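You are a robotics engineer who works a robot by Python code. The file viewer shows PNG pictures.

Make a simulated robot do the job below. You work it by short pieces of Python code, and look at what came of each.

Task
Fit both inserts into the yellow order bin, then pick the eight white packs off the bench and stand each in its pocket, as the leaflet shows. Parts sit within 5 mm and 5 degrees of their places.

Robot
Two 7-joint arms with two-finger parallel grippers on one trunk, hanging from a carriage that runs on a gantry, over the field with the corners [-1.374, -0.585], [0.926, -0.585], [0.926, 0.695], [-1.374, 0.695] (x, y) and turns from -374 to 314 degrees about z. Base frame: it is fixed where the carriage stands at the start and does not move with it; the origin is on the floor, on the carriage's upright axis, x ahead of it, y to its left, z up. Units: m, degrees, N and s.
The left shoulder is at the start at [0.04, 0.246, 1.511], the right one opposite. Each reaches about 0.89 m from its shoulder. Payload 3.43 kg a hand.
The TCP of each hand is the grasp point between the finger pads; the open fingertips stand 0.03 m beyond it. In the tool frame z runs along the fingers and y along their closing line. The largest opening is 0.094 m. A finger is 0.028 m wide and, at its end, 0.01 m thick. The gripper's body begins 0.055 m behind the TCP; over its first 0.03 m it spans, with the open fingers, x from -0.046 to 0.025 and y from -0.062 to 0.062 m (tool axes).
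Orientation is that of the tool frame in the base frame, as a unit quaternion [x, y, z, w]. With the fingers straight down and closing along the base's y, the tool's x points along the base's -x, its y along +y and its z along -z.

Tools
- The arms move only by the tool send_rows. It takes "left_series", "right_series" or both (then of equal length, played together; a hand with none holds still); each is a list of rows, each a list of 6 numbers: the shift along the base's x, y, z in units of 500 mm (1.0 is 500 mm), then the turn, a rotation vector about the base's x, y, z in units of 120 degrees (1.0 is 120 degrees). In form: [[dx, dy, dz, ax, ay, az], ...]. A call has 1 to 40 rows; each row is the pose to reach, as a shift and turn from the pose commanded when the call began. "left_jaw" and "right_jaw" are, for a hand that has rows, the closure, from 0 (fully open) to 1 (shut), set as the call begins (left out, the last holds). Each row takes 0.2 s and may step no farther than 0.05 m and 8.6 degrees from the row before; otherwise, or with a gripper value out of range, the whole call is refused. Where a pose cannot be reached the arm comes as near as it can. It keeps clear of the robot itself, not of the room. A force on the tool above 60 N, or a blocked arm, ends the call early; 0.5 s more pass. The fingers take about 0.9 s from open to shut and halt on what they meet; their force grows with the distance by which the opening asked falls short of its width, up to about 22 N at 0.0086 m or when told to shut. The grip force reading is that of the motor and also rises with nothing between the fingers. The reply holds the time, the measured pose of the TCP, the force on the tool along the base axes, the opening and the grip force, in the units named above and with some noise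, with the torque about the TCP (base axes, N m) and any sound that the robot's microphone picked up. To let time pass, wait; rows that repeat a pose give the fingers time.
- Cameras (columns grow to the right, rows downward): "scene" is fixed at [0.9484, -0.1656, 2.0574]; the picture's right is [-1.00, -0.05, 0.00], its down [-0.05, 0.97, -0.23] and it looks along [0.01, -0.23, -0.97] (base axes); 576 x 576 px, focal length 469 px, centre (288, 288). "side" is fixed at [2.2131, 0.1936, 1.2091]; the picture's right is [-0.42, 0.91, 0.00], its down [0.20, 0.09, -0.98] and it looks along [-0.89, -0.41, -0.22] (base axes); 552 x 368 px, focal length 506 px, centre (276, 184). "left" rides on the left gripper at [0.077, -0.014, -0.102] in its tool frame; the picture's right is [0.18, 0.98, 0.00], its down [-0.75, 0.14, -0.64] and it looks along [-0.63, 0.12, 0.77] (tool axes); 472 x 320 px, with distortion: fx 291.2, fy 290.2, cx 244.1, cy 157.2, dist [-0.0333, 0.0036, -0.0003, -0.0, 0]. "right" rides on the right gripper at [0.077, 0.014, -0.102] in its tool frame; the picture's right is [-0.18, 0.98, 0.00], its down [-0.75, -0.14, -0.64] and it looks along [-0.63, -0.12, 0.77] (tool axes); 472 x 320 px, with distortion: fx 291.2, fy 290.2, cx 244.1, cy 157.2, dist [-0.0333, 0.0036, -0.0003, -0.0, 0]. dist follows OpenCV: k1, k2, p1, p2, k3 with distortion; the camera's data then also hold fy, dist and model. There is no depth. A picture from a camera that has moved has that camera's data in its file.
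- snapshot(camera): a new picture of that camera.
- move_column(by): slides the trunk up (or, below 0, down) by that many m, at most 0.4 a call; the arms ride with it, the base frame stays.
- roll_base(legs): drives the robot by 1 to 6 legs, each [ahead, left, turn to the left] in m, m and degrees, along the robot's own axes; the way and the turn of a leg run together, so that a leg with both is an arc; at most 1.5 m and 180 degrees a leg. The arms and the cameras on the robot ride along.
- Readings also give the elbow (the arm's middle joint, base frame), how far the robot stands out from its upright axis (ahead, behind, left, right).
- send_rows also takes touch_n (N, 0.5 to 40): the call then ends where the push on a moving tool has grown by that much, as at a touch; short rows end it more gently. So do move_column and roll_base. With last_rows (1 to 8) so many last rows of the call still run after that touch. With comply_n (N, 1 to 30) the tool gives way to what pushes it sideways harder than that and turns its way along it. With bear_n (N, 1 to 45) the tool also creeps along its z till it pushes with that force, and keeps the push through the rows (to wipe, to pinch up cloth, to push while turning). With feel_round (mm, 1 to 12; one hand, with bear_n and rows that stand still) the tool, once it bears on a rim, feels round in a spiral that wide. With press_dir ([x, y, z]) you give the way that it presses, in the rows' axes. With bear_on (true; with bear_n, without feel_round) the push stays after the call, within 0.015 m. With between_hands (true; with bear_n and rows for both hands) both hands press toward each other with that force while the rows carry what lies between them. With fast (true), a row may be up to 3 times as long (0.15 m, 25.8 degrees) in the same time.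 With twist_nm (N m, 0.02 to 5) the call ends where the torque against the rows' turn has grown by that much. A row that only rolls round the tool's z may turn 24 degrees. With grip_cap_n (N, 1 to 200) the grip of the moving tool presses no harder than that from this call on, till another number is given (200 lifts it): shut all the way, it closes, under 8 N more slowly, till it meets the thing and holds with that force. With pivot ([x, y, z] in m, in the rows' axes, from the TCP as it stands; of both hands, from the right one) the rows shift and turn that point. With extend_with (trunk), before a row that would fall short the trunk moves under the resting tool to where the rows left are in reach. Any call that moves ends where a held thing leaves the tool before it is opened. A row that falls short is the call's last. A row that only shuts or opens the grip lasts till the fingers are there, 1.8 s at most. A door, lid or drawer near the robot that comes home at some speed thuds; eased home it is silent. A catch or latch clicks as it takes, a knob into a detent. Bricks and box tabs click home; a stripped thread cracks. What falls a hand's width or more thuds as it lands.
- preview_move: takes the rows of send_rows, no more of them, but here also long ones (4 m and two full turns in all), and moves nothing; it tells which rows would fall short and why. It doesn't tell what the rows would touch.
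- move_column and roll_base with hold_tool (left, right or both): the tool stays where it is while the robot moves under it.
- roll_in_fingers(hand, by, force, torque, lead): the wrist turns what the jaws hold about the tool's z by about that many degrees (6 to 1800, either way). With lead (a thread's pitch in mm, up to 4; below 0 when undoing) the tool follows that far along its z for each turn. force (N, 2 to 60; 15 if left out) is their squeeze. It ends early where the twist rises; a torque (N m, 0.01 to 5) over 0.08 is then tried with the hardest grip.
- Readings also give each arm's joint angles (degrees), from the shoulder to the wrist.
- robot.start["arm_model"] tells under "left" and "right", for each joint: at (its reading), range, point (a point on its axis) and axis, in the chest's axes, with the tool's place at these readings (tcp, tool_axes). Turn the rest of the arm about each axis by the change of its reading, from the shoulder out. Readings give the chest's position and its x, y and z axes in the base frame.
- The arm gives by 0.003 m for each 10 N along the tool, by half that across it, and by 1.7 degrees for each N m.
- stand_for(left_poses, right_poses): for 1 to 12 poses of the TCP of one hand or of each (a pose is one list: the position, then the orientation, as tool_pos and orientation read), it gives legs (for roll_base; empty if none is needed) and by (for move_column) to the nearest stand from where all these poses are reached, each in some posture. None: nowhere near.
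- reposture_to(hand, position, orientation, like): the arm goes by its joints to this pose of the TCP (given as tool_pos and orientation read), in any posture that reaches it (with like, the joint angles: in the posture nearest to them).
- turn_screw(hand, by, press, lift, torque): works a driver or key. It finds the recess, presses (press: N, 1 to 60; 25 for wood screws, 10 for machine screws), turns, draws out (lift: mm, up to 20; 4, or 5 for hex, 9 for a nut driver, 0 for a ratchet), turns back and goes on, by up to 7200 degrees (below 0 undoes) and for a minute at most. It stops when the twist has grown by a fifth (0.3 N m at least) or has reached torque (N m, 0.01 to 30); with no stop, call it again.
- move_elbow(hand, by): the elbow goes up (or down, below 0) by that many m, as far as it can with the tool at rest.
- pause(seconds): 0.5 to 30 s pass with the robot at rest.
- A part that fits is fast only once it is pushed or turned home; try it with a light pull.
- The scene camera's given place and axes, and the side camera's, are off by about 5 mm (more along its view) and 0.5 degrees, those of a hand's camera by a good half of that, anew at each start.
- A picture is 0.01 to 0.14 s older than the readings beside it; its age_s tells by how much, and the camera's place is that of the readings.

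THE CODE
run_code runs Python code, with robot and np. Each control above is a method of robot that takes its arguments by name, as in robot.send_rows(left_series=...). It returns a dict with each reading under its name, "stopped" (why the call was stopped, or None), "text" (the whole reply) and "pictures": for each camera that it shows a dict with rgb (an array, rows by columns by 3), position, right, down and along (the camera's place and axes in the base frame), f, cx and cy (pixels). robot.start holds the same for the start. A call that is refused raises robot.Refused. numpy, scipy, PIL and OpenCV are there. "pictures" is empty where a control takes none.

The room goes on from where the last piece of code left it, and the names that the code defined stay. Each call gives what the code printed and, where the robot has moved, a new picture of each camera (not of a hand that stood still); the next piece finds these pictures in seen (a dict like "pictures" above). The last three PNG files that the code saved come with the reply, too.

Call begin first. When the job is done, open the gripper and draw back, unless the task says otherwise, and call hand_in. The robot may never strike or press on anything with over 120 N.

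Request:
begin()

```text
The code runs in /workdir/runs/start0.
time: 0.0
left_tool_pos: [0.4623, -0.0256, 1.0411]
left_orientation: [0.0, 1.0, 0.001, 0.0]
left_wrist_force: [0.2, 0.6, 0.4]
left_moment: [-0.01, 0.04, 0.02]
left_grip_width: 0.0938
left_grip_force: 0.0
left_joint angles: [16.2, -10.6, -30.0, 80.2, -4.4, -99.5, 36.0]
left_elbow: [0.156, 0.1663, 1.2027]
right_tool_pos: [0.2622, -0.2917, 1.0733]
right_orientation: [0.0, 1.0, 0.0, -0.001]
right_wrist_force: [0.9, 0.5, -0.3]
right_moment: [0.01, 0.0, 0.01]
right_grip_width: 0.0938
right_grip_force: 0.0
right_joint angles: [29.6, 66.0, -60.2, 130.0, -82.2, -33.8, 145.3]
right_elbow: [0.1342, -0.5449, 1.3797]
trunk travel left (down, up): [-0.664, 0.117]
robot x, y, heading: [0.0007, -0.0007, -0.0]
stands out: [0.516, 0.094, 0.313, 0.621]
chest position: [0.0004, -0.0004, 1.5117]
chest axes: [[1.0, 0.0, 0.0], [0.0, 1.0, 0.0], [0.0, 0.0, 1.0]]
at 0 s; pictures: scene, right, left, side
```

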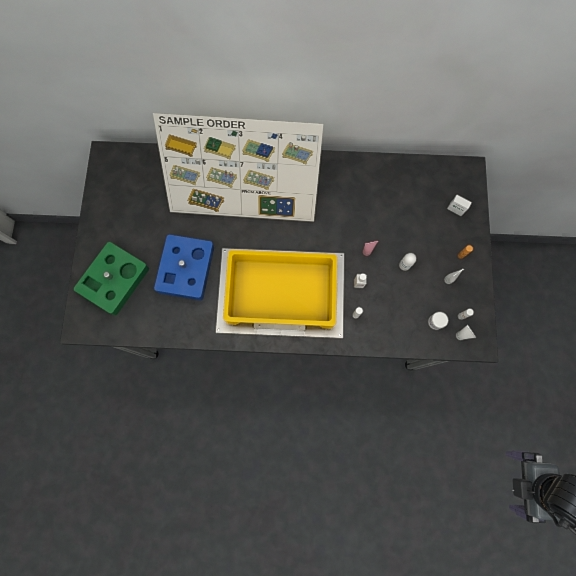

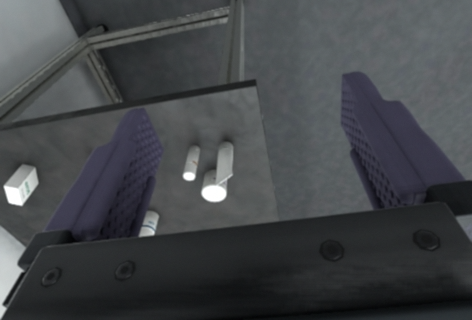

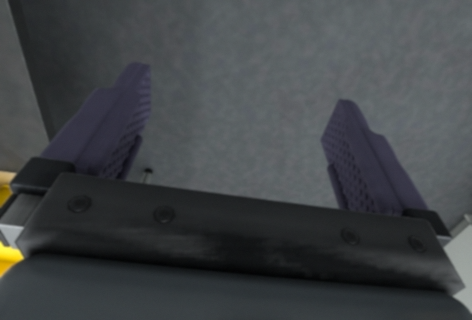

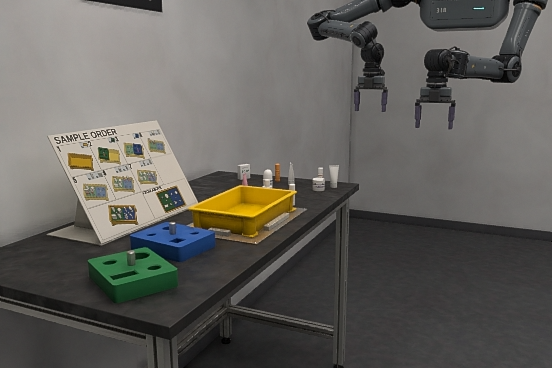

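```python
import numpy as np, cv2, json
from PIL import Image
print(robot.start.keys())
for k,v in robot.start.items():
    if k not in('pictures','text'): print(k, v)
for c,p in robot.start['pictures'].items():
    print(c,{k:(v if k!='rgb' else v.shape) for k,v in p.items()})
def crop(rgb,box,s,name):
    x0,y0,x1,y1=box
    im=Image.fromarray(np.asarray(rgb).astype(np.uint8)).crop(box).resize((int((x1-x0)*s),int((y1-y0)*s)),Image.LANCZOS)
    im.save(name)
P=robot.start['pictures']
crop(P['scene']['rgb'],(145,105,335,230),6,'a.png')
crop(P['scene']['rgb'],(330,180,500,360),6,'b.png')
crop(P['side']['rgb'],(30,110,370,320),4,'c.png')
print([m for m in dir(robot) if not m.startswith('_')])
```

```text
dict_keys(['stopped', 'text', 'time', 'left_tool_pos', 'left_orientation', 'left_wrist_force', 'left_moment', 'left_grip_width', 'left_grip_force', 'left_joint angles', 'left_elbow', 'right_tool_pos', 'right_orientation', 'right_wrist_force', 'right_moment', 'right_grip_width', 'right_grip_force', 'right_joint angles', 'right_elbow', 'trunk travel left (down, up)', 'robot x, y, heading', 'stands out', 'chest position', 'chest axes', 'pictures', 'arm_model'])
stopped None
time 0.0
left_tool_pos [0.4623, -0.0256, 1.0411]
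left_orientation [0.0, 1.0, 0.001, 0.0]
left_wrist_force [0.2, 0.6, 0.4]
left_moment [-0.01, 0.04, 0.02]
left_grip_width 0.0938
left_grip_force 0.0
left_joint angles [16.2, -10.6, -30.0, 80.2, -4.4, -99.5, 36.0]
left_elbow [0.156, 0.1663, 1.2027]
right_tool_pos [0.2622, -0.2917, 1.0733]
right_orientation [0.0, 1.0, 0.0, -0.001]
right_wrist_force [0.9, 0.5, -0.3]
right_moment [0.01, 0.0, 0.01]
right_grip_width 0.0938
right_grip_force 0.0
right_joint angles [29.6, 66.0, -60.2, 130.0, -82.2, -33.8, 145.3]
right_elbow [0.1342, -0.5449, 1.3797]
trunk travel left (down, up) [-0.664, 0.117]
robot x, y, heading [0.0007, -0.0007, -0.0]
stands out [0.516, 0.094, 0.313, 0.621]
chest position [0.0004, -0.0004, 1.5117]
chest axes [[1.0, 0.0, 0.0], [0.0, 1.0, 0.0], [0.0, 0.0, 1.0]]
arm_model {'left': {'at': [16.21, -10.57, -30.05, 80.23, -4.4, -99.53, 36.02], 'range': [[-66.0, 170.0], [-23.0, 147.0], [-147.0, 147.0], [2.0, 144.0], [-84.0, 84.0], [-115.0, 115.0], [-172.0, 172.0]], 'point': [[0.04, 0.1732, 0.0], [0.04, 0.2462, 0.0], [0.0679, 0.2275, -0.0959], [0.1582, 0.1686, -0.3095], [0.4003, 0.0195, -0.2936], [0.4626, -0.0258, -0.2807], [0.4626, -0.0258, -0.3357]], 'axis': [[0.0, -1.0, 0.0], [0.9602, 0.0, 0.2792], [-0.2745, 0.1835, 0.9439], [-0.5251, -0.8509, 0.0127], [-0.1339, 0.0973, 0.9862], [-0.5881, -0.8088, 0.0], [0.0, 0.0, 1.0]], 'slides': [False, False, False, False, False, False, False], 'tcp': [0.4626, -0.0258, -0.4707], 'tool_axes': [[-1.0, 0.0, 0.0], [0.0, 1.0, 0.0], [0.0, 0.0, -1.0]]}, 'right': {'at': [29.59, 65.98, -60.21, 129.97, -82.25, -33.82, 145.34], 'range': [[-66.0, 170.0], [-23.0, 147.0], [-147.0, 147.0], [2.0, 144.0], [-84.0, 84.0], [-115.0, 115.0], [-172.0, 172.0]], 'point': [[0.04, -0.1732, 0.0], [0.04, -0.2462, 0.0], [0.0604, -0.339, -0.036], [0.1338, -0.5446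, -0.1338], [0.2973, -0.3167, -0.1831], [0.2615, -0.292, -0.2481], [0.2615, -0.292, -0.3031]], 'axis': [[0.0, -1.0, 0.0], [-0.8696, 0.0, -0.4938], [0.201, -0.9134, -0.3539], [0.5306, -0.2022, 0.8232], [0.683, -0.4731, -0.5565], [0.569, 0.8224, -0.0008], [-0.0003, -0.0008, -1.0]], 'slides': [False, False, False, False, False, False, False], 'tcp': [0.2614, -0.2921, -0.4381], 'tool_axes': [[-1.0, 0.0003, 0.0003], [0.0003, 1.0, -0.0008], [-0.0003, -0.0008, -1.0]]}}
scene {'position': array([ 0.9484, -0.1656,  2.0574]), 'right': array([-0.9987, -0.051 ,  0.    ]), 'down': array([-0.0496,  0.9711, -0.2335]), 'along': array([ 0.0119, -0.2332, -0.9724]), 'f': 468.7, 'cx': 288.0, 'cy': 288.0, 'age_s': 0.098, 'rgb': (576, 576, 3)}
right {'position': array([ 0.1834, -0.2774,  1.1746]), 'right': array([ 1.842e-01,  9.828e-01, -2.000e-04]), 'down': array([ 0.753 , -0.1409,  0.6428]), 'along': array([ 0.6317, -0.1186, -0.7661]), 'f': 291.2, 'cx': 244.1, 'cy': 157.2, 'fy': 290.2, 'dist': array([-0.0333,  0.0036, -0.0003, -0.    ,  0.    ]), 'model': 'radial', 'age_s': 0.112, 'rgb': (320, 472, 3)}
left {'position': array([ 0.3851, -0.0406,  1.1417]), 'right': array([-0.1849,  0.9828,  0.0012]), 'down': array([0.7539, 0.141 , 0.6417]), 'along': array([ 0.6305,  0.1195, -0.7669]), 'f': 291.2, 'cx': 244.1, 'cy': 157.2, 'fy': 290.2, 'dist': array([-0.0333,  0.0036, -0.0003, -0.    ,  0.    ]), 'model': 'radial', 'age_s': 0.124, 'rgb': (320, 472, 3)}
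side {'position': array([2.2131, 0.1936, 1.2091]), 'right': array([-0.4165,  0.9091,  0.    ]), 'down': array([ 0.201 ,  0.0921, -0.9753]), 'along': array([-0.8866, -0.4062, -0.2211]), 'f': 505.5, 'cx': 276.0, 'cy': 184.0, 'age_s': 0.104, 'rgb': (368, 552, 3)}
['Refused', 'start']
at 0 s; pictures: a.png, b.png, c.png
```

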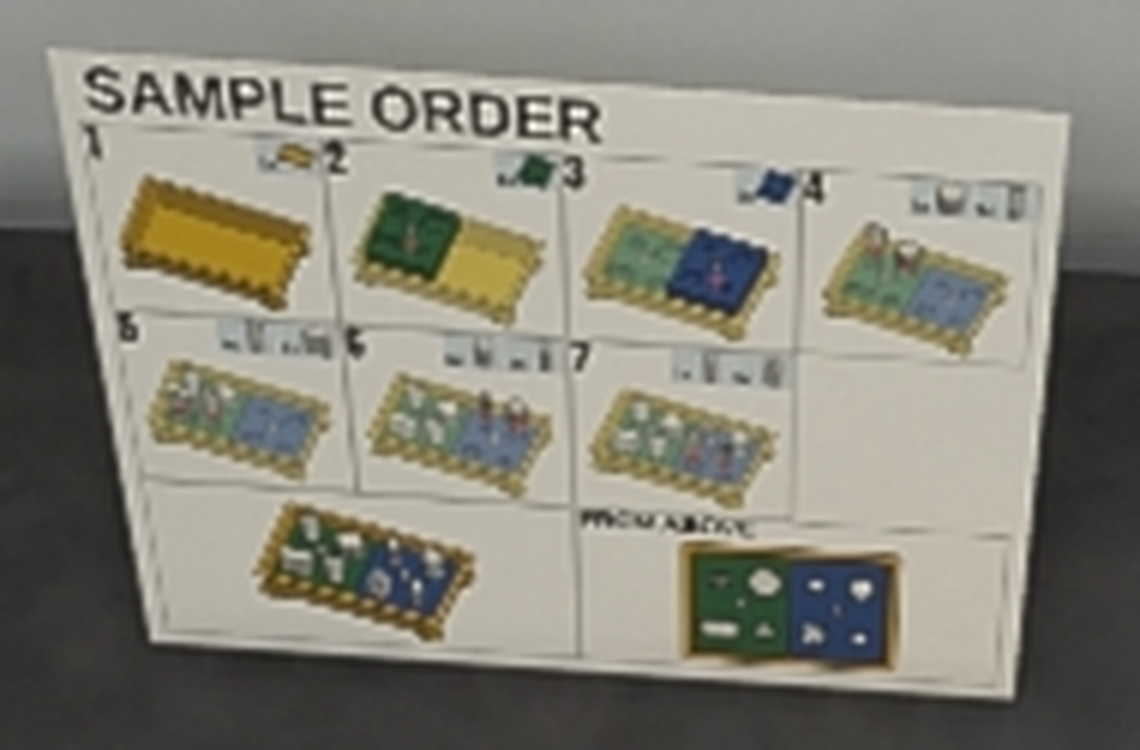

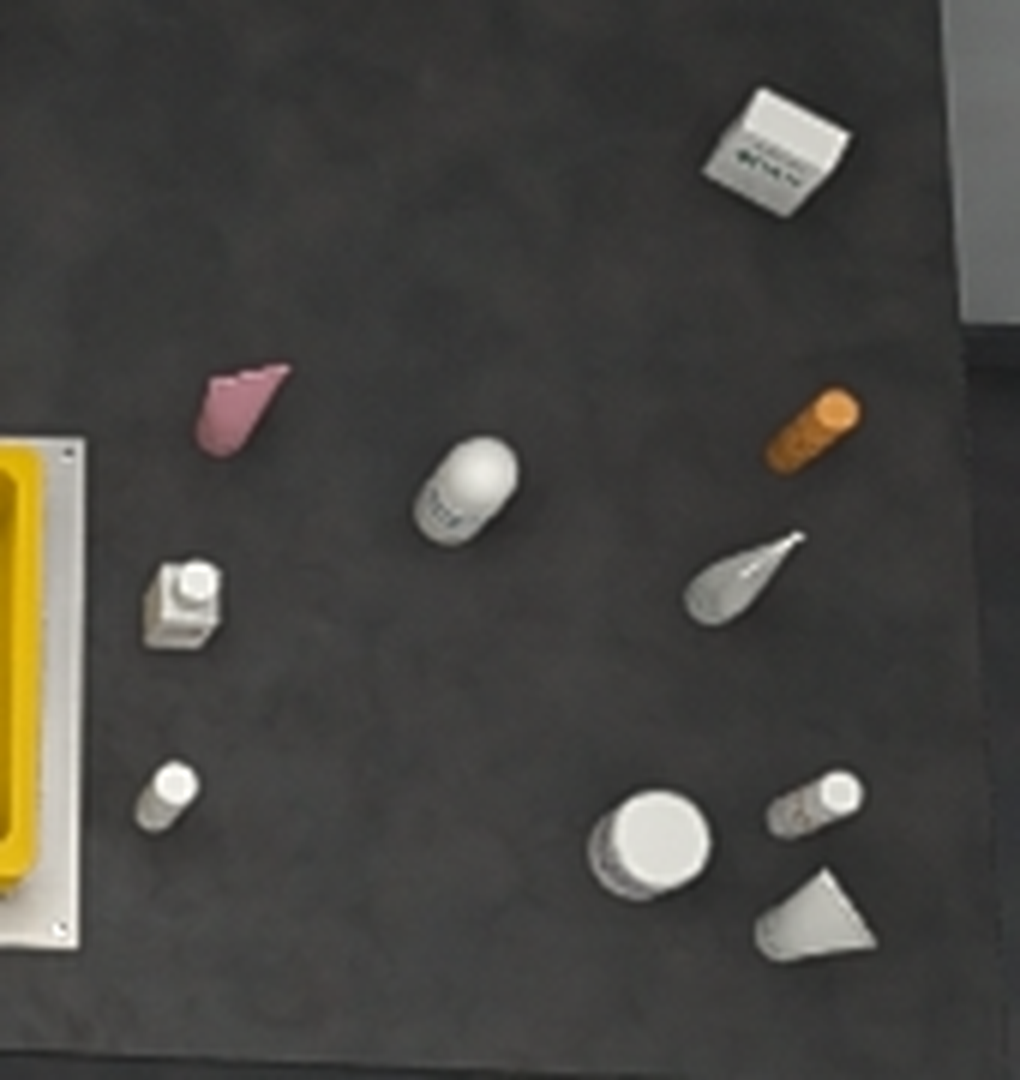

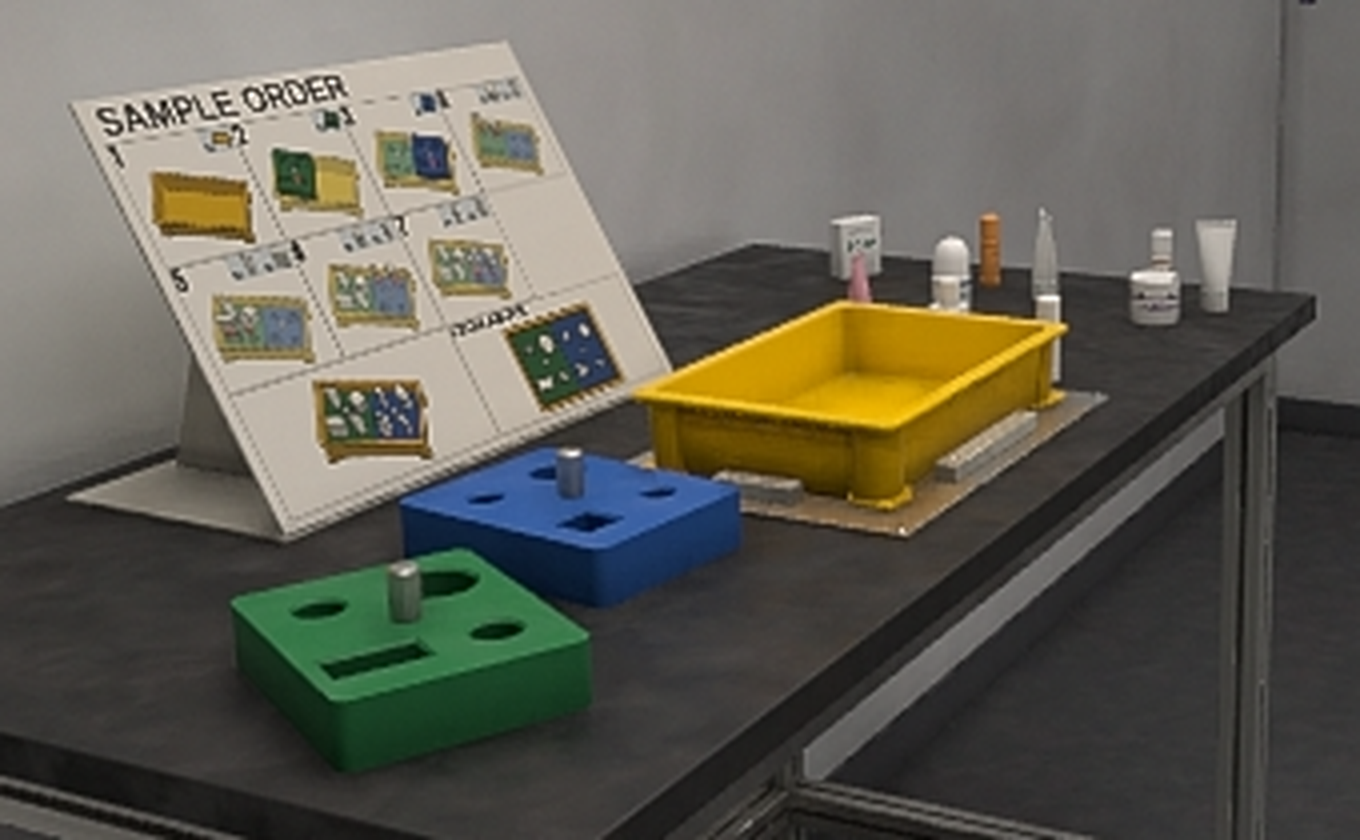

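```python
from scipy.spatial.transform import Rotation as Rot
from scipy.optimize import least_squares
def Kd(p):
    K=np.array([[p['f'],0,p['cx']],[0,p.get('fy',p['f']),p['cy']],[0,0,1.]])
    d=np.array(p.get('dist',np.zeros(5)),float)
    return K,d
def Rc(p): return np.array([p['right'],p['down'],p['along']],float).T
def ray(p,uv):
    K,d=Kd(p)
    n=cv2.undistortPoints(np.array(uv,float).reshape(-1,1,2),K,d).reshape(-1,2)
    v=np.c_[n,np.ones(len(n))]@Rc(p).T
    v/=np.linalg.norm(v,axis=1)[:,None]
    return v[0] if np.ndim(uv)==1 else v
def onz(p,uv,z):
    v=ray(p,uv); o=np.array(p['position'],float)
    if v.ndim==1: return o+v*(z-o[2])/v[2]
    return o+v*((z-o[2])/v[:,2])[:,None]
def proj(p,X):
    K,d=Kd(p); X=np.array(X,float); one=X.ndim==1
    Xc=(X.reshape(-1,3)-np.array(p['position']))@Rc(p)
    x=Xc[:,0]/Xc[:,2]; y=Xc[:,1]/Xc[:,2]; r2=x*x+y*y
    rad=1+d[0]*r2+d[1]*r2*r2+d[4]*r2**3
    xd=x*rad+2*d[2]*x*y+d[3]*(r2+2*x*x); yd=y*rad+d[2]*(r2+2*y*y)+2*d[3]*x*y
    uv=np.c_[K[0,0]*xd+K[0,2],K[1,1]*yd+K[1,2]]
    return uv[0] if one else uv
def tri(obs):
    A=np.zeros((3,3));b=np.zeros(3)
    for p,uv in obs:
        v=ray(p,uv);M=np.eye(3)-np.outer(v,v);A+=M;b+=M@np.array(p['position'])
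    X=np.linalg.solve(A,b)
    return X,[np.round(proj(p,X)-np.array(uv),1) for p,uv in obs]
np.set_printoptions(precision=4,suppress=True,linewidth=160)
S,D=P['scene'],P['side']
pts={'bench corner near -x':((496,361),(358.5,183.5)),'bench far -x':((485,157),(219,171)),'bench near +x':((62,343),(170,327)),
'leaf TL':((153,113),(47.5,135)),'leaf TR':((323.5,124),(157,120)),'leaf BL':((170,212),(101,245)),
'green knob':((106.5,273.5),(131,251.5)),'blue knob':((181.5,262.5),(172.5,223)),
'bin near +x':((222,321),(252,217)),'bin far +x':((227,250),(189,209)),'orange top':((469.5,248.5),(277.5,164)),
'tube3':((472,332),(334,165)),'jar top':((440,320),(319,178)),'plate near +x':((216,332),(256,244))}
for k,(a,b) in pts.items(): print(k,*tri([(S,a),(D,b)]))
```

```text
bench corner near -x [ 0.397  -0.297   0.7904] [array([-0., -0.]), array([0., 0.])]
bench far -x [ 0.3973 -0.9034  0.7875] [array([-0.2, -0.4]), array([0.3, 0.1])]
bench near +x [ 1.5741 -0.2912  0.7813] [array([-0.9, -1.8]), array([3.2, 0.8])]
leaf TL [ 1.3152 -0.8332  1.0482] [array([-1.4, -1.9]), array([2. , 1.2])]
leaf TR [ 0.898  -0.8225  1.0498] [array([-0.8, -1.6]), array([1.2, 0.6])]
leaf BL [ 1.3202 -0.6833  0.787 ] [array([-0.8, -1.4]), array([1.8, 0.7])]
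green knob [ 1.4526 -0.4742  0.8475] [array([-0.8, -1.3]), array([1.9, 0.7])]
blue knob [ 1.2552 -0.5153  0.8472] [array([-0.7, -1.3]), array([1.6, 0.5])]
bin near +x [ 1.1326 -0.3626  0.8484] [array([-0.6, -1.6]), array([1.8, 0.4])]
bin far +x [ 1.1339 -0.5537  0.8479] [array([-0.1, -0.3]), array([0.3, 0.1])]
orange top [ 0.4819 -0.5903  0.8561] [array([-0.4, -0.9]), array([0.7, 0.1])]
tube3 [ 0.4904 -0.3617  0.8718] [array([-0.4, -1.1]), array([0.8, 0.1])]
jar top [ 0.5587 -0.3947  0.8341] [array([-0.3, -0.8]), array([0.6, 0.1])]
plate near +x [ 1.1553 -0.3408  0.7879] [array([-0.5, -1.5]), array([1.7, 0.3])]
at 0 s; pictures: none, as the robot has not moved
```

```python
ST={'r':robot.start}
def upd(r):
    ST['r']=r; return r
def show(r=None,hands=('left','right')):
    r=r or ST['r']
    print('t',r['time'],'stopped',r['stopped'],'base',r.get('robot x, y, heading'),'chest',r.get('chest position'))
    for h in hands:
        if h+'_tool_pos' in r:
            print(h,r[h+'_tool_pos'],r[h+'_orientation'],'F',r[h+'_wrist_force'],'M',r[h+'_moment'],'w',r[h+'_grip_width'],'gf',r[h+'_grip_force'],'q',r[h+'_joint angles'])
r=upd(robot.roll_base(legs=[[0.90,0.08,0],[0,0,-90]]))
print(r['text'])
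```

```text
time: 8.5
left_tool_pos: [0.8622, -0.382, 1.0412]
left_orientation: [0.709, 0.705, 0.0, 0.0]
left_wrist_force: [0.4, 0.8, -0.3]
left_moment: [-0.01, 0.0, 0.02]
left_grip_width: 0.0938
left_grip_force: 0.0
left_joint angles: [16.2, -10.6, -30.1, 80.2, -4.4, -99.5, 36.0]
left_elbow: [1.0591, -0.0785, 1.203]
right_tool_pos: [0.5973, -0.178, 1.0742]
right_orientation: [0.71, 0.705, 0.0, 0.0]
right_wrist_force: [-0.4, 0.8, -0.4]
right_moment: [0.01, 0.04, 0.04]
right_grip_width: 0.0938
right_grip_force: 0.0
right_joint angles: [29.6, 66.0, -60.2, 130.0, -82.2, -33.8, 145.3]
right_elbow: [0.3457, -0.0459, 1.3765]
trunk travel left (down, up): [-0.664, 0.117]
robot x, y, heading: [0.8914, 0.0806, -90.5]
stands out: [0.516, 0.094, 0.313, 0.621]
chest position: [0.8919, 0.0812, 1.5117]
chest axes: [[-0.007, -1.0, 0.0], [1.0, -0.007, 0.0], [0.0, 0.0, 1.0]]
at 8 s; pictures: scene, right, left, side
```

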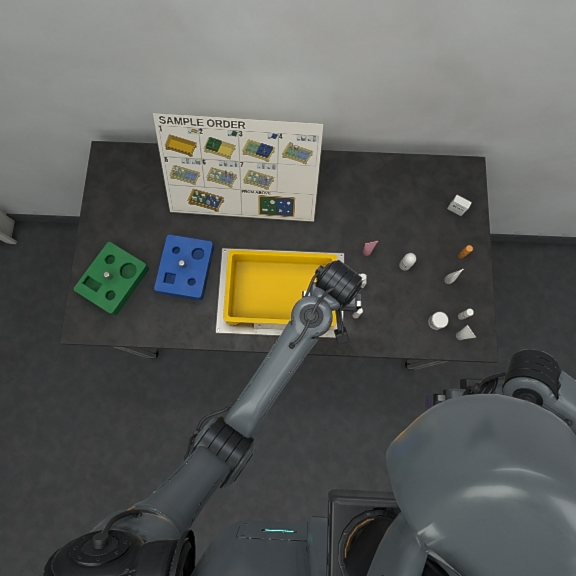

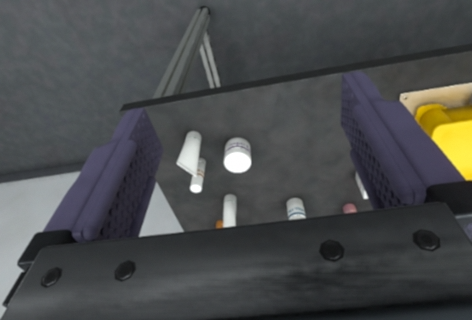

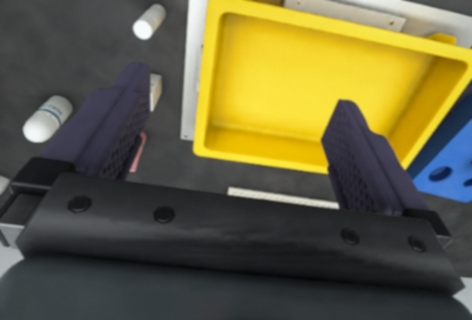

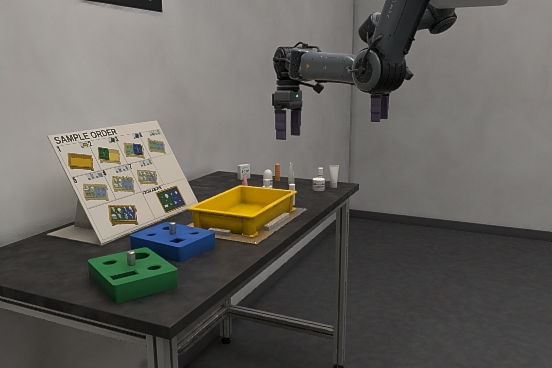

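```python
R0=np.array([[-1,0,0],[0,1,0],[0,0,-1.]])
def ori(yaw,tilt=0,roll=0):
    # yaw: heading in which the camera looks (tool -x); tilt>0: fingers swing toward that heading
    return Rot.from_euler('z',yaw,degrees=True)*Rot.from_euler('y',-tilt,degrees=True)*Rot.from_euler('x',roll,degrees=True)*Rot.from_matrix(R0)
def pose(h,r=None):
    r=r or ST['r']
    return np.array(r[h+'_tool_pos'],float),Rot.from_quat(r[h+'_orientation'])
def mkrows(h,wps,step=0.03,astep=6.0,ease=True):
    p0,q0=pose(h); rows=[]; pa,qa=p0,q0
    for pb,qb in wps:
        pb=np.array(pb,float); qb=qa if qb is None else qb
        dv=(qb*qa.inv()).as_rotvec(); n=int(max(1,np.ceil(np.linalg.norm(pb-pa)/step),np.ceil(np.degrees(np.linalg.norm(dv))/astep)))
        for i in range(1,n+1):
            t=i/n; p=pa+(pb-pa)*t; q=Rot.from_rotvec(dv*t)*qa
            rows.append(list((p-p0)/0.5)+list(np.degrees((q*q0.inv()).as_rotvec())/120))
        pa,qa=pb,qb
    return [[float(x) for x in r] for r in rows]
def go(h,pos,q=None,step=0.03,astep=6.0,via=(),jaw=None,**kw):
    rows=mkrows(h,list(via)+[(pos,q)],step,astep)
    assert len(rows)<=40,len(rows)
    a={h+'_series':rows}
    if jaw is not None: a[h+'_jaw']=jaw
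    r=upd(robot.send_rows(**a,**kw))
    p,qq=pose(h)
    e=np.degrees((qq*q.inv()).magnitude()) if q is not None else 0
    print(f"go {h}: at {p} err {1000*(p-np.array(pos))} mm {e:.1f} deg F {r[h+'_wrist_force']} w {r[h+'_grip_width']} stopped {r['stopped']}")
    return r
def prev(h,pos,q=None,via=()):
    rows=mkrows(h,list(via)+[(pos,q)],0.045,8)
    r=robot.preview_move(**{h+'_series':rows}); print(r['text']); return r
CAM={'left':np.array([0.077,-0.014,-0.102]),'right':np.array([0.077,0.014,-0.102])}
def tcp_for_cam(h,c,q): return np.array(c)-q.apply(CAM[h])
SH={}
def snap(c,name=None):
    r=robot.snapshot(camera=c); p=r['pictures'][c]
    if name: SH[name]=p
    return p
q=ori(-90,28)
c=np.array([1.12,-0.755,0.92])+0.33*np.array([0,0.84,0.54])
t=tcp_for_cam('left',c,q); print(c,t)
prev('left',t,q)
```

```text
[ 1.12   -0.4778  1.0982] [ 1.134  -0.5937  1.0443]
every row is in reach
at 8 s; pictures: scene, side
```

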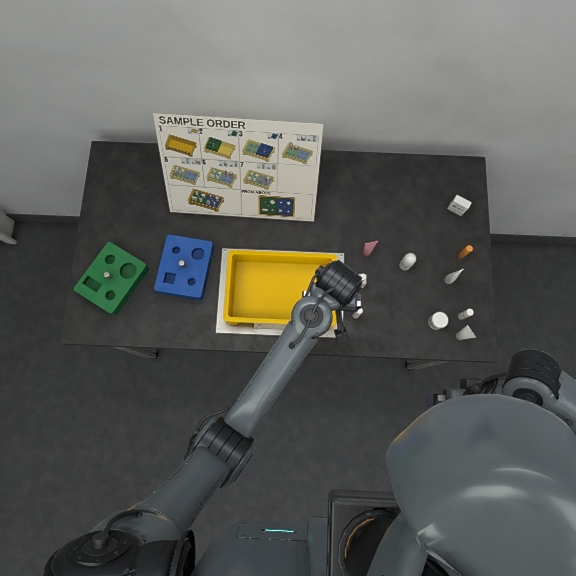

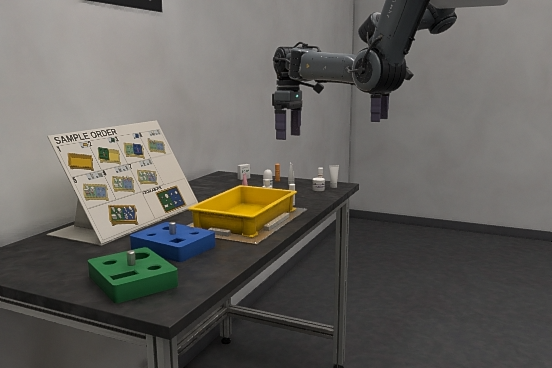

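```python
go('left',t,q)
p=snap('left','leaf0')
def big(p,name,s=3,flip=True,box=None):
    a=np.asarray(p['rgb']).astype(np.uint8)
    im=Image.fromarray(a)
    if box: im=im.crop(box)
    im=im.resize((int(im.width*s),int(im.height*s)),Image.BICUBIC)
    if flip: im=im.rotate(180)
    im.save(name)
big(p,'a.png')
show()
```

```text
go left: at [ 1.1347 -0.5928  1.0439] err [ 0.7     0.8731 -0.3887] mm 0.4 deg F [-0.7, 1.3, 0.3] w 0.0938 stopped None
t 11.3 stopped None base [0.8914, 0.0806, -90.5] chest [0.8918, 0.0814, 1.5117]
left [1.1347, -0.5928, 1.0439] [0.688, 0.684, -0.172, 0.169] F [-0.7, 1.3, 0.3] M [0.04, 0.0, -0.02] w 0.0938 gf 0.0 q [28.0, 5.8, -5.3, 65.3, -13.6, -64.2, 17.7]
right [0.5971, -0.1778, 1.0741] [0.71, 0.705, -0.001, 0.0] F [-1.0, 0.1, -0.5] M [-0.01, -0.01, 0.02] w 0.0938 gf 0.1 q [29.6, 66.0, -60.2, 130.0, -82.2, -33.8, 145.3]
at 11 s; pictures: scene, left, side, a.png
```

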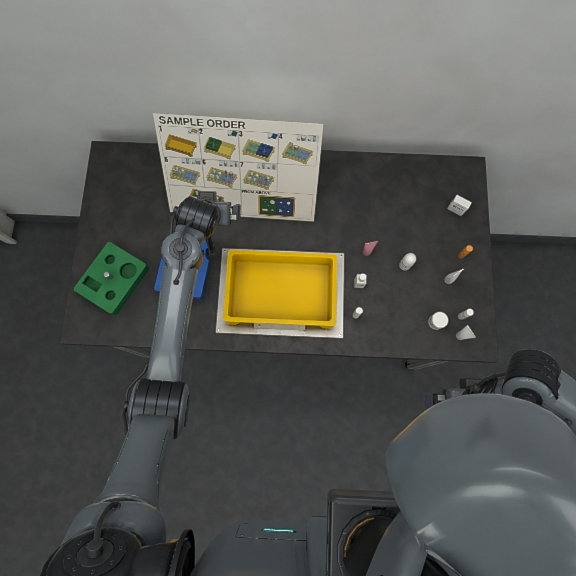

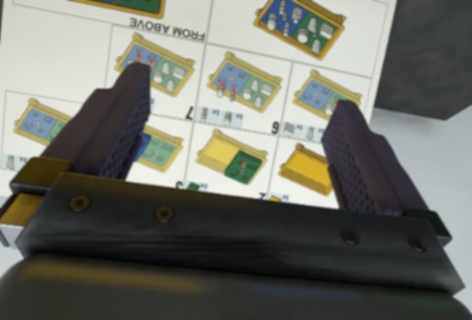

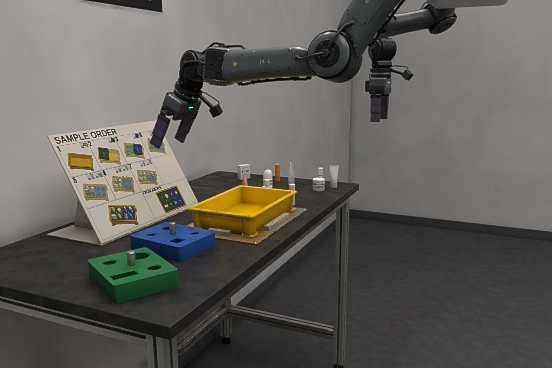

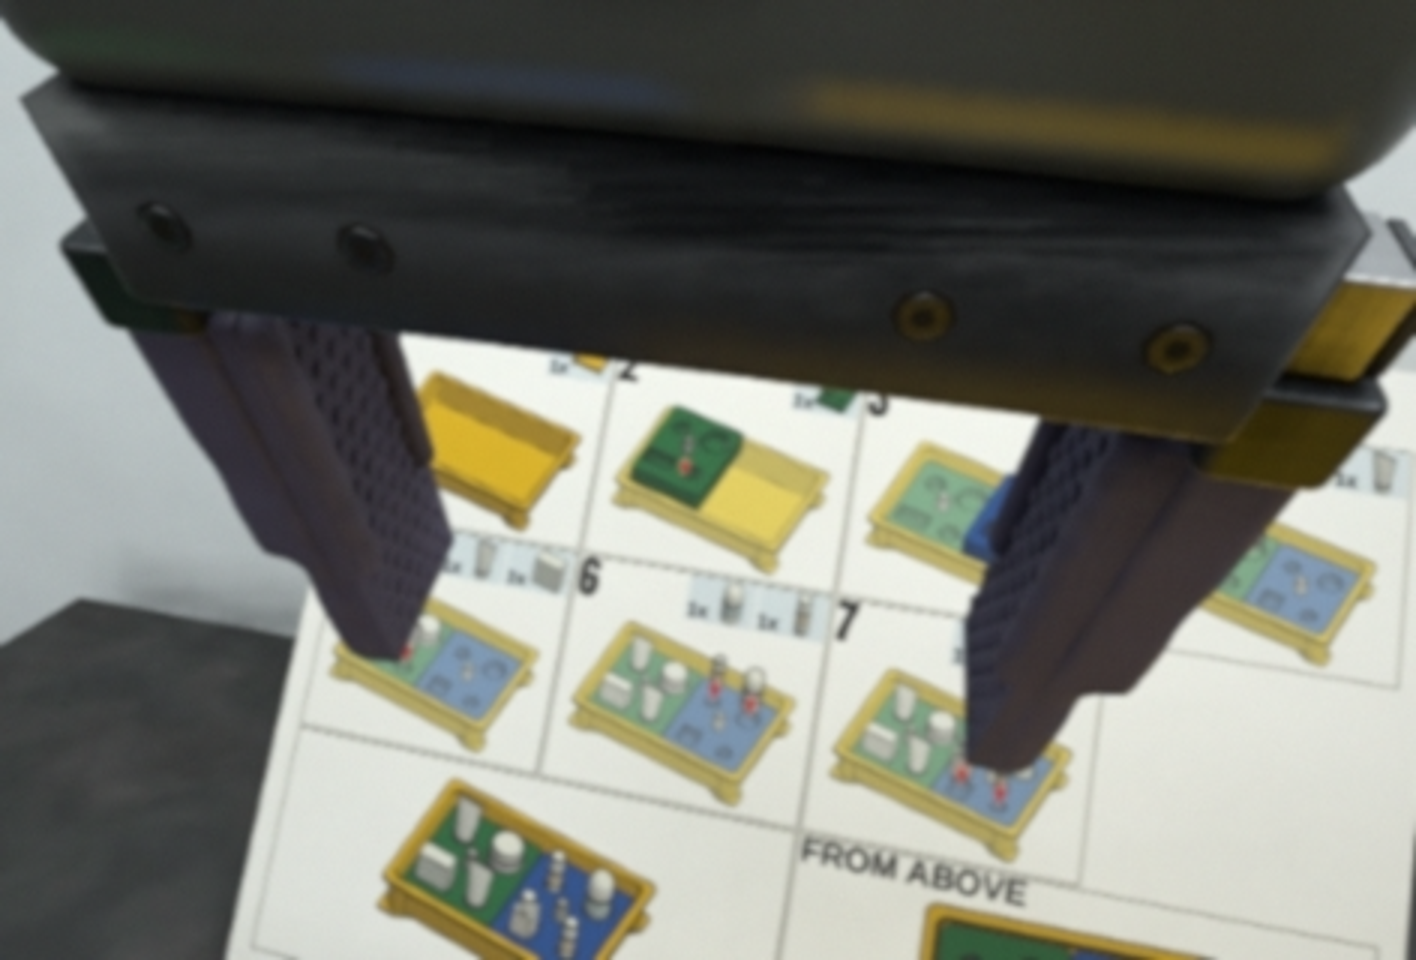

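```python
LO=np.array([1.3152,-0.8332,1.0482]); LU=np.array([0.898,-0.8225,1.0498])-LO; LU/=np.linalg.norm(LU)
LV=np.array([1.3202,-0.6833,0.787])-LO; LV-=LU*(LU@LV); LV/=np.linalg.norm(LV); LN=np.cross(LV,LU); print(LU,LV,LN)
def avg(c,n=4,name=None):
    ps=[snap(c) for _ in range(n)]
    p=dict(ps[-1]); p['rgb']=np.mean([np.asarray(x['rgb'],float) for x in ps],0)
    for k in('position','right','down','along'): p[k]=np.mean([x[k] for x in ps],0)
    if name: SH[name]=p
    return p
def rect(p,O,U,V,ur,vr,res):
    us=np.arange(ur[0],ur[1],res); vs=np.arange(vr[0],vr[1],res)
    uu,vv=np.meshgrid(us,vs); X=O+uu[...,None]*U+vv[...,None]*V
    uv=proj(p,X.reshape(-1,3)).reshape(len(vs),len(us),2).astype(np.float32)
    return cv2.remap(np.asarray(p['rgb'],np.float32),uv[...,0],uv[...,1],cv2.INTER_CUBIC)
def sharp(a,s,k=1.0):
    a=np.asarray(a,np.float32); return a+k*(a-cv2.GaussianBlur(a,(0,0),s))
def save(a,name): Image.fromarray(np.clip(a,0,255).astype(np.uint8)).save(name)
save(rect(p,LO,LU,LV,(-0.02,0.44),(-0.02,0.32),0.0004),'a.png')
save(rect(P['scene'],LO,LU,LV,(-0.02,0.44),(-0.02,0.32),0.0004),'b.png')
```

```text
[-0.9997  0.0256  0.0038] [ 0.0094  0.4979 -0.8672] [0.0241 0.8669 0.4979]
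at 11 s; pictures: a.png, b.png
```

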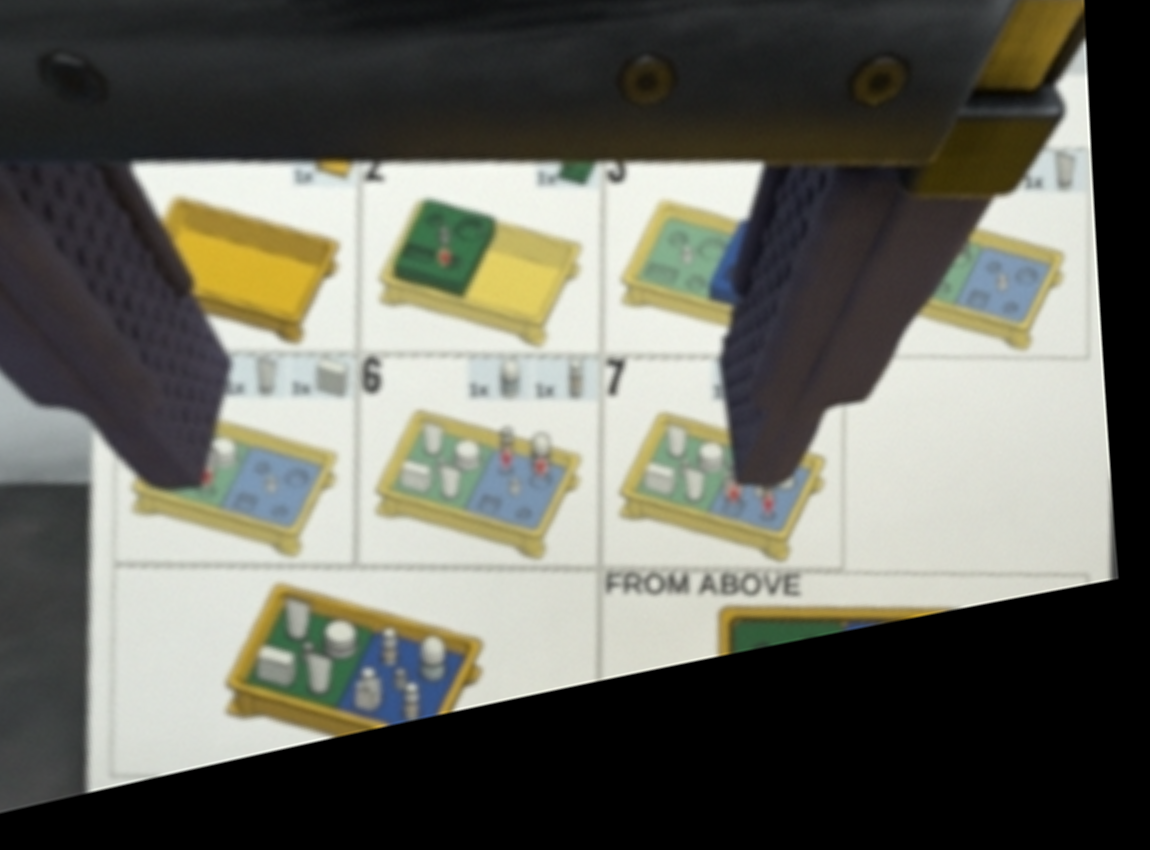

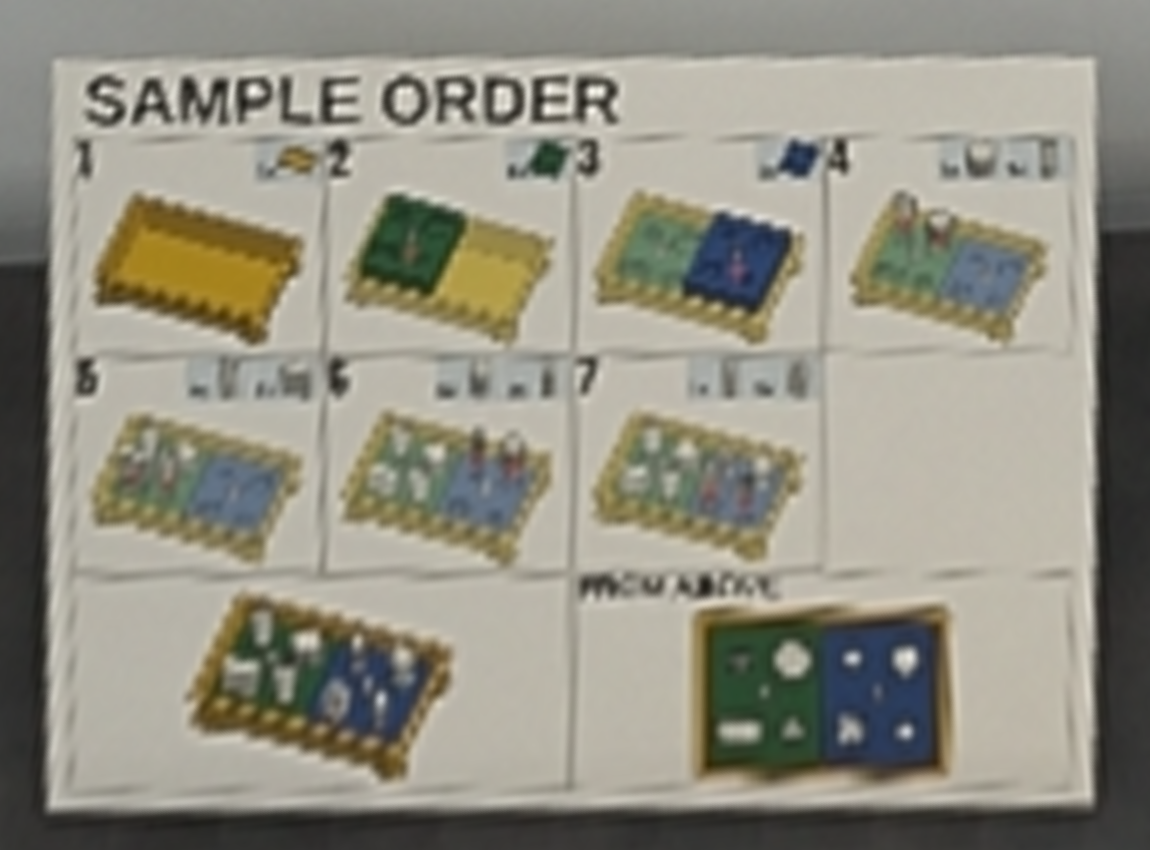

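```python
go('left',[1.134,-0.40,1.14],q)
go('right',[0.58,-0.22,1.16],ori(-90))
r=upd(robot.roll_base(legs=[[0.15,0.025,0.5]])); 
r=upd(robot.move_column(by=-0.08)); show()
def leafpose(h,u,v,d=0.205,el=41,off=26):
    T=LO+u*LU+v*LV; e=np.radians(el)
    c=T+d*np.array([0,np.cos(e),np.sin(e)])
    q=ori(-90,90-el-off); t=tcp_for_cam(h,c,q)
    tip=[t+q.apply([x,y,z]) for x in(-0.014,0.014) for y in(-0.057,0.057) for z in (0.03,)]+[t+q.apply([-0.046,y,-0.055]) for y in(-0.062,0.062)]
    print('clear',min((x-LO)@LN for x in tip),'minz',min(x[2] for x in tip))
    return t,q
t,q=leafpose('left',0.32,0.255); print(t); prev('left',t,q)
```

```text
go left: at [ 1.1339 -0.3995  1.1389] err [-0.1  0.5 -1.1] mm 0.5 deg F [-0.2, -0.2, -0.1] w 0.0938 stopped None
go right: at [ 0.5805 -0.2164  1.1594] err [ 0.5  3.6 -0.6] mm 0.3 deg F [-0.1, 1.2, -0.4] w 0.0938 stopped None
t 17.8 stopped None base [0.9171, -0.0686, -89.9] chest [0.916, -0.0653, 1.428]
left [1.1603, -0.5459, 1.0604] [0.682, 0.689, -0.169, 0.175] F [-0.2, 0.4, 0.5] M [0.0, -0.05, 0.01] w 0.0938 gf 0.1 q [-1.9, -2.2, 5.4, 119.7, -21.7, -89.4, 16.3]
right [0.6062, -0.3674, 1.0805] [0.704, 0.71, -0.002, 0.0] F [-0.2, -0.1, -0.2] M [0.02, 0.01, 0.0] w 0.0938 gf 0.0 q [68.8, 71.5, -84.9, 135.1, -83.9, -15.5, 152.0]
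clear 0.03992722949949273 minz 0.8658930048872758
[ 1.0117 -0.6541  0.899 ]
every row is in reach
at 18 s; pictures: scene, right, left, side
```

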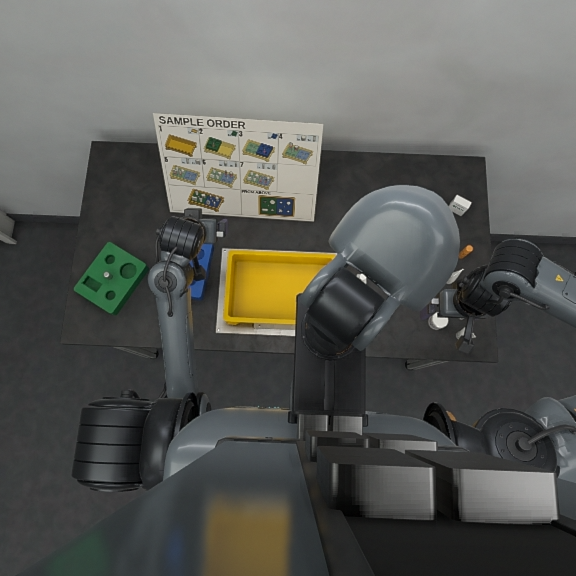

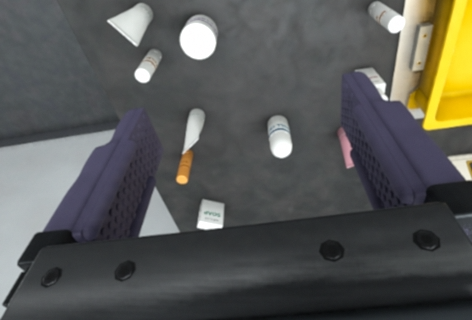

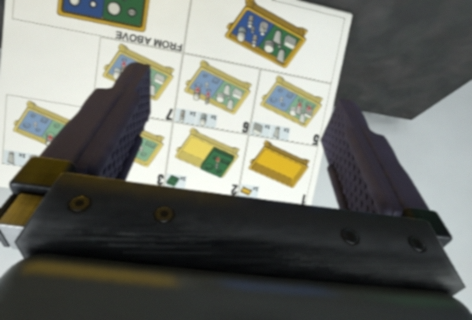

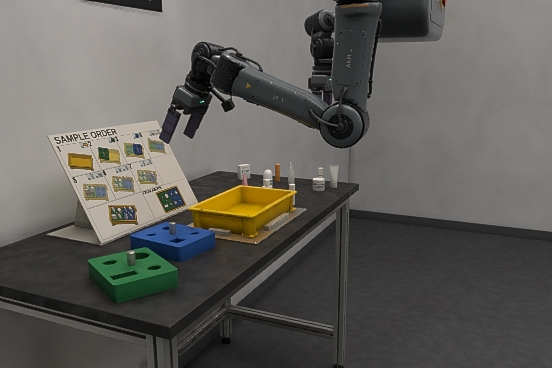

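```python
go('left',t,q,via=[(t+[0,0.05,0.06],q)])
p=avg('left',5,'L_above'); save(sharp(rect(p,LO,LU,LV,(0.24,0.40),(0.205,0.305),0.00013),8,1.0),'a.png')
t,q=leafpose('left',0.125,0.255); go('left',t,q)
p=avg('left',5,'L_iso'); save(sharp(rect(p,LO,LU,LV,(0.05,0.20),(0.2,0.305),0.00013),8,1.0),'b.png')
```

```text
go left: at [ 1.0114 -0.6528  0.8991] err [-0.3156  1.2555  0.1216] mm 0.4 deg F [0.2, -0.5, -0.4] w 0.0938 stopped None
clear 0.03992722949949274 minz 0.8651454134559008
go left: at [ 1.2084 -0.6602  0.8976] err [ 1.7499 -1.145  -0.6308] mm 0.5 deg F [0.2, -0.3, 0.6] w 0.0938 stopped None
at 22 s; pictures: scene, left, side, a.png, b.png
```

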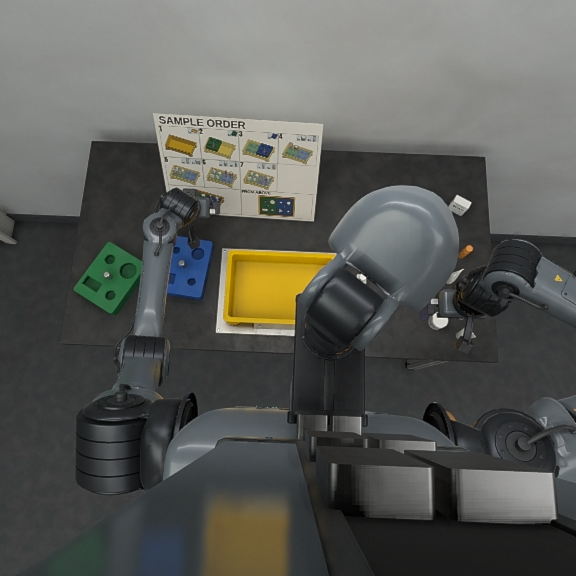

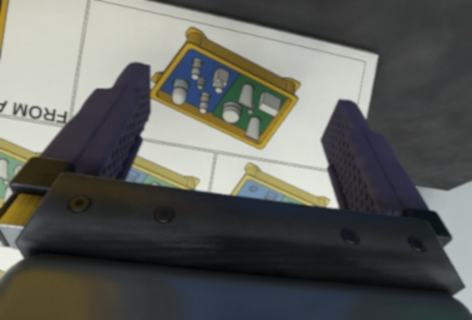

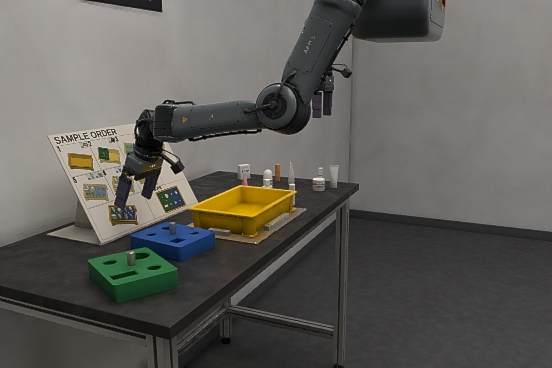

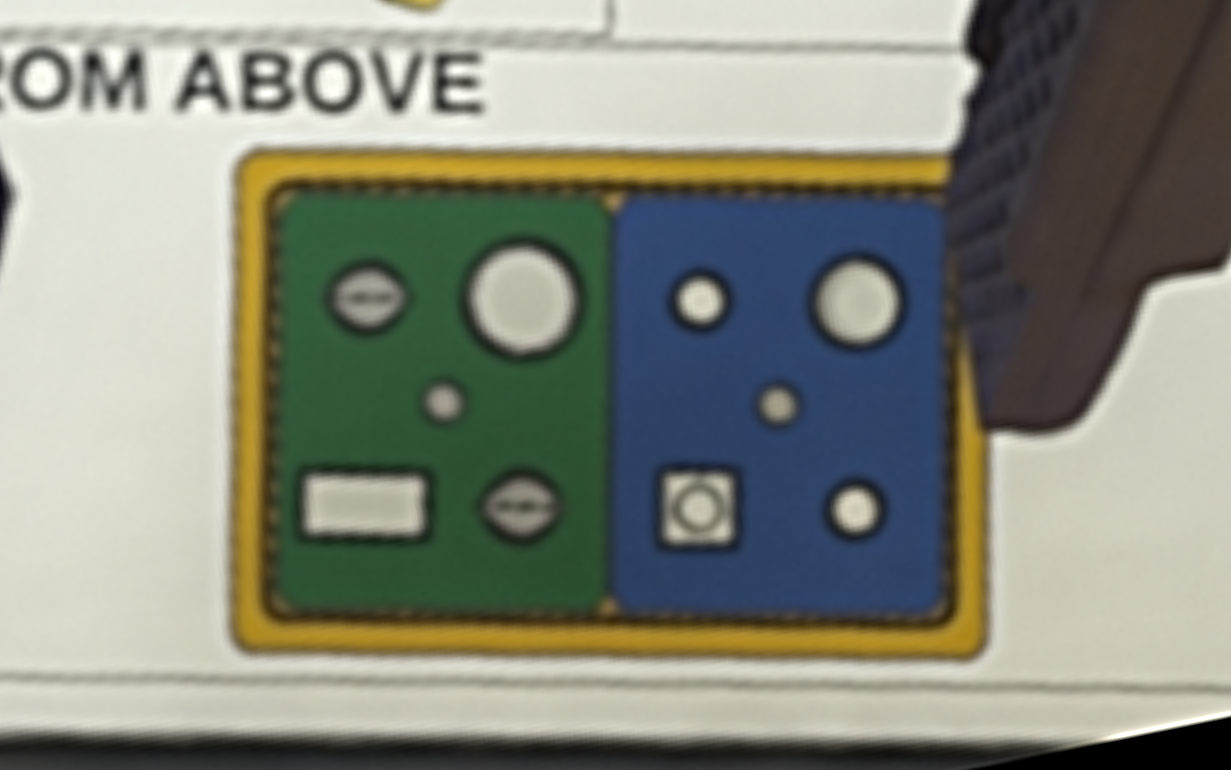

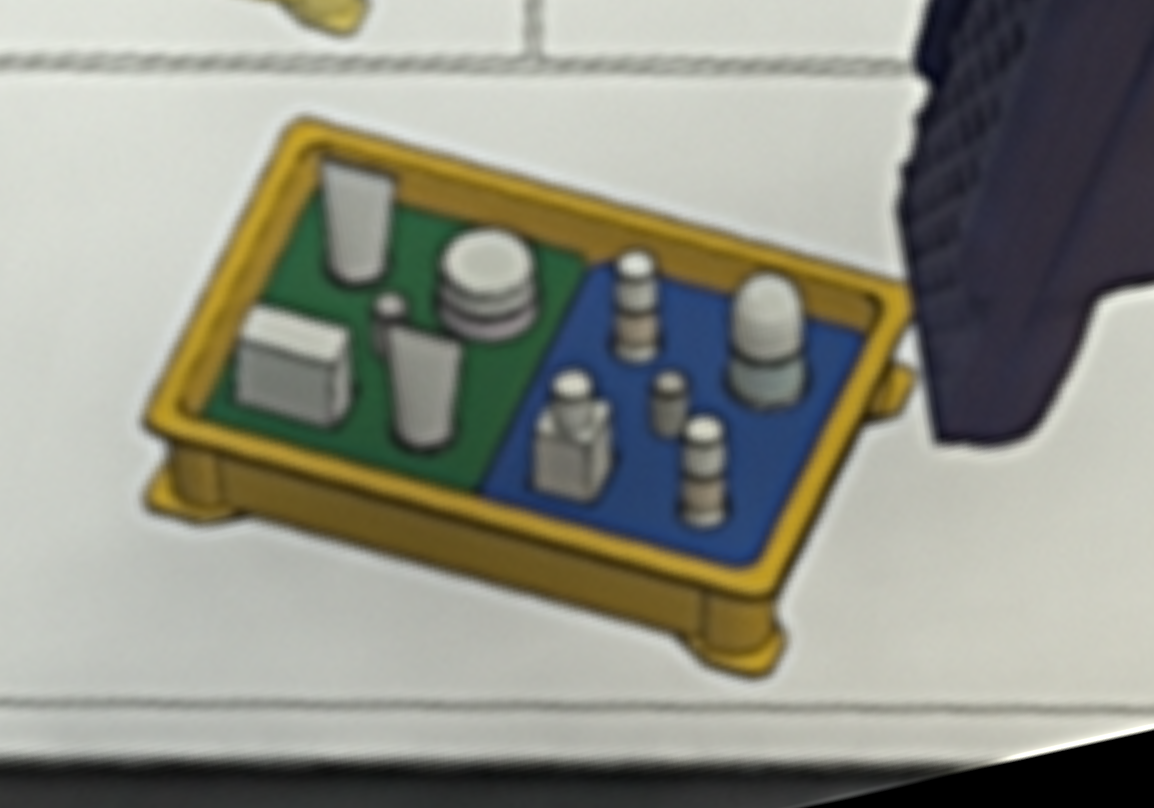

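```python
outs=[]
for nm,u,v in [('5',0.075,0.163),('6',0.172,0.163),('7',0.27,0.163),('4',0.366,0.08)]:
    t,q=leafpose('left',u-0.005,v,d=0.2,el=35,off=26); go('left',t,q)
    p=avg('left',4,'L_'+nm); outs.append(sharp(rect(p,LO,LU,LV,(u-0.055,u+0.055),(v-0.05,v+0.05),0.00015),7,1.0)[:660,:730])
save(np.hstack([outs[3],outs[0]]),'a.png'); save(np.hstack([outs[1],outs[2]]),'b.png')
```

```text
clear 0.038114415475338344 minz 0.9369236843854248
go left: at [ 1.2592 -0.7021  0.9693] err [-1.5628  1.1176 -0.6496] mm 0.4 deg F [-0.5, 0.6, 1.0] w 0.0938 stopped None
clear 0.03811441547533838 minz 0.9372955632000063
go left: at [ 1.1649 -0.7021  0.9713] err [ 1.1046 -1.3694  0.9785] mm 0.5 deg F [-0.3, 0.2, 0.7] w 0.0938 stopped None
clear 0.038114415475338316 minz 0.9376712758167999
go left: at [ 1.0648 -0.6971  0.9708] err [-1.0283  1.118   0.1028] mm 0.1 deg F [-0.4, -0.2, -0.5] w 0.0938 stopped None
clear 0.038114415475338205 minz 1.0100167037932104
go left: at [ 0.97   -0.7385  1.0416] err [ 0.9232 -1.4196 -1.4426] mm 0.0 deg F [0.6, 0.3, 0.6] w 0.0938 stopped None
at 27 s; pictures: scene, left, side, a.png, b.png
```

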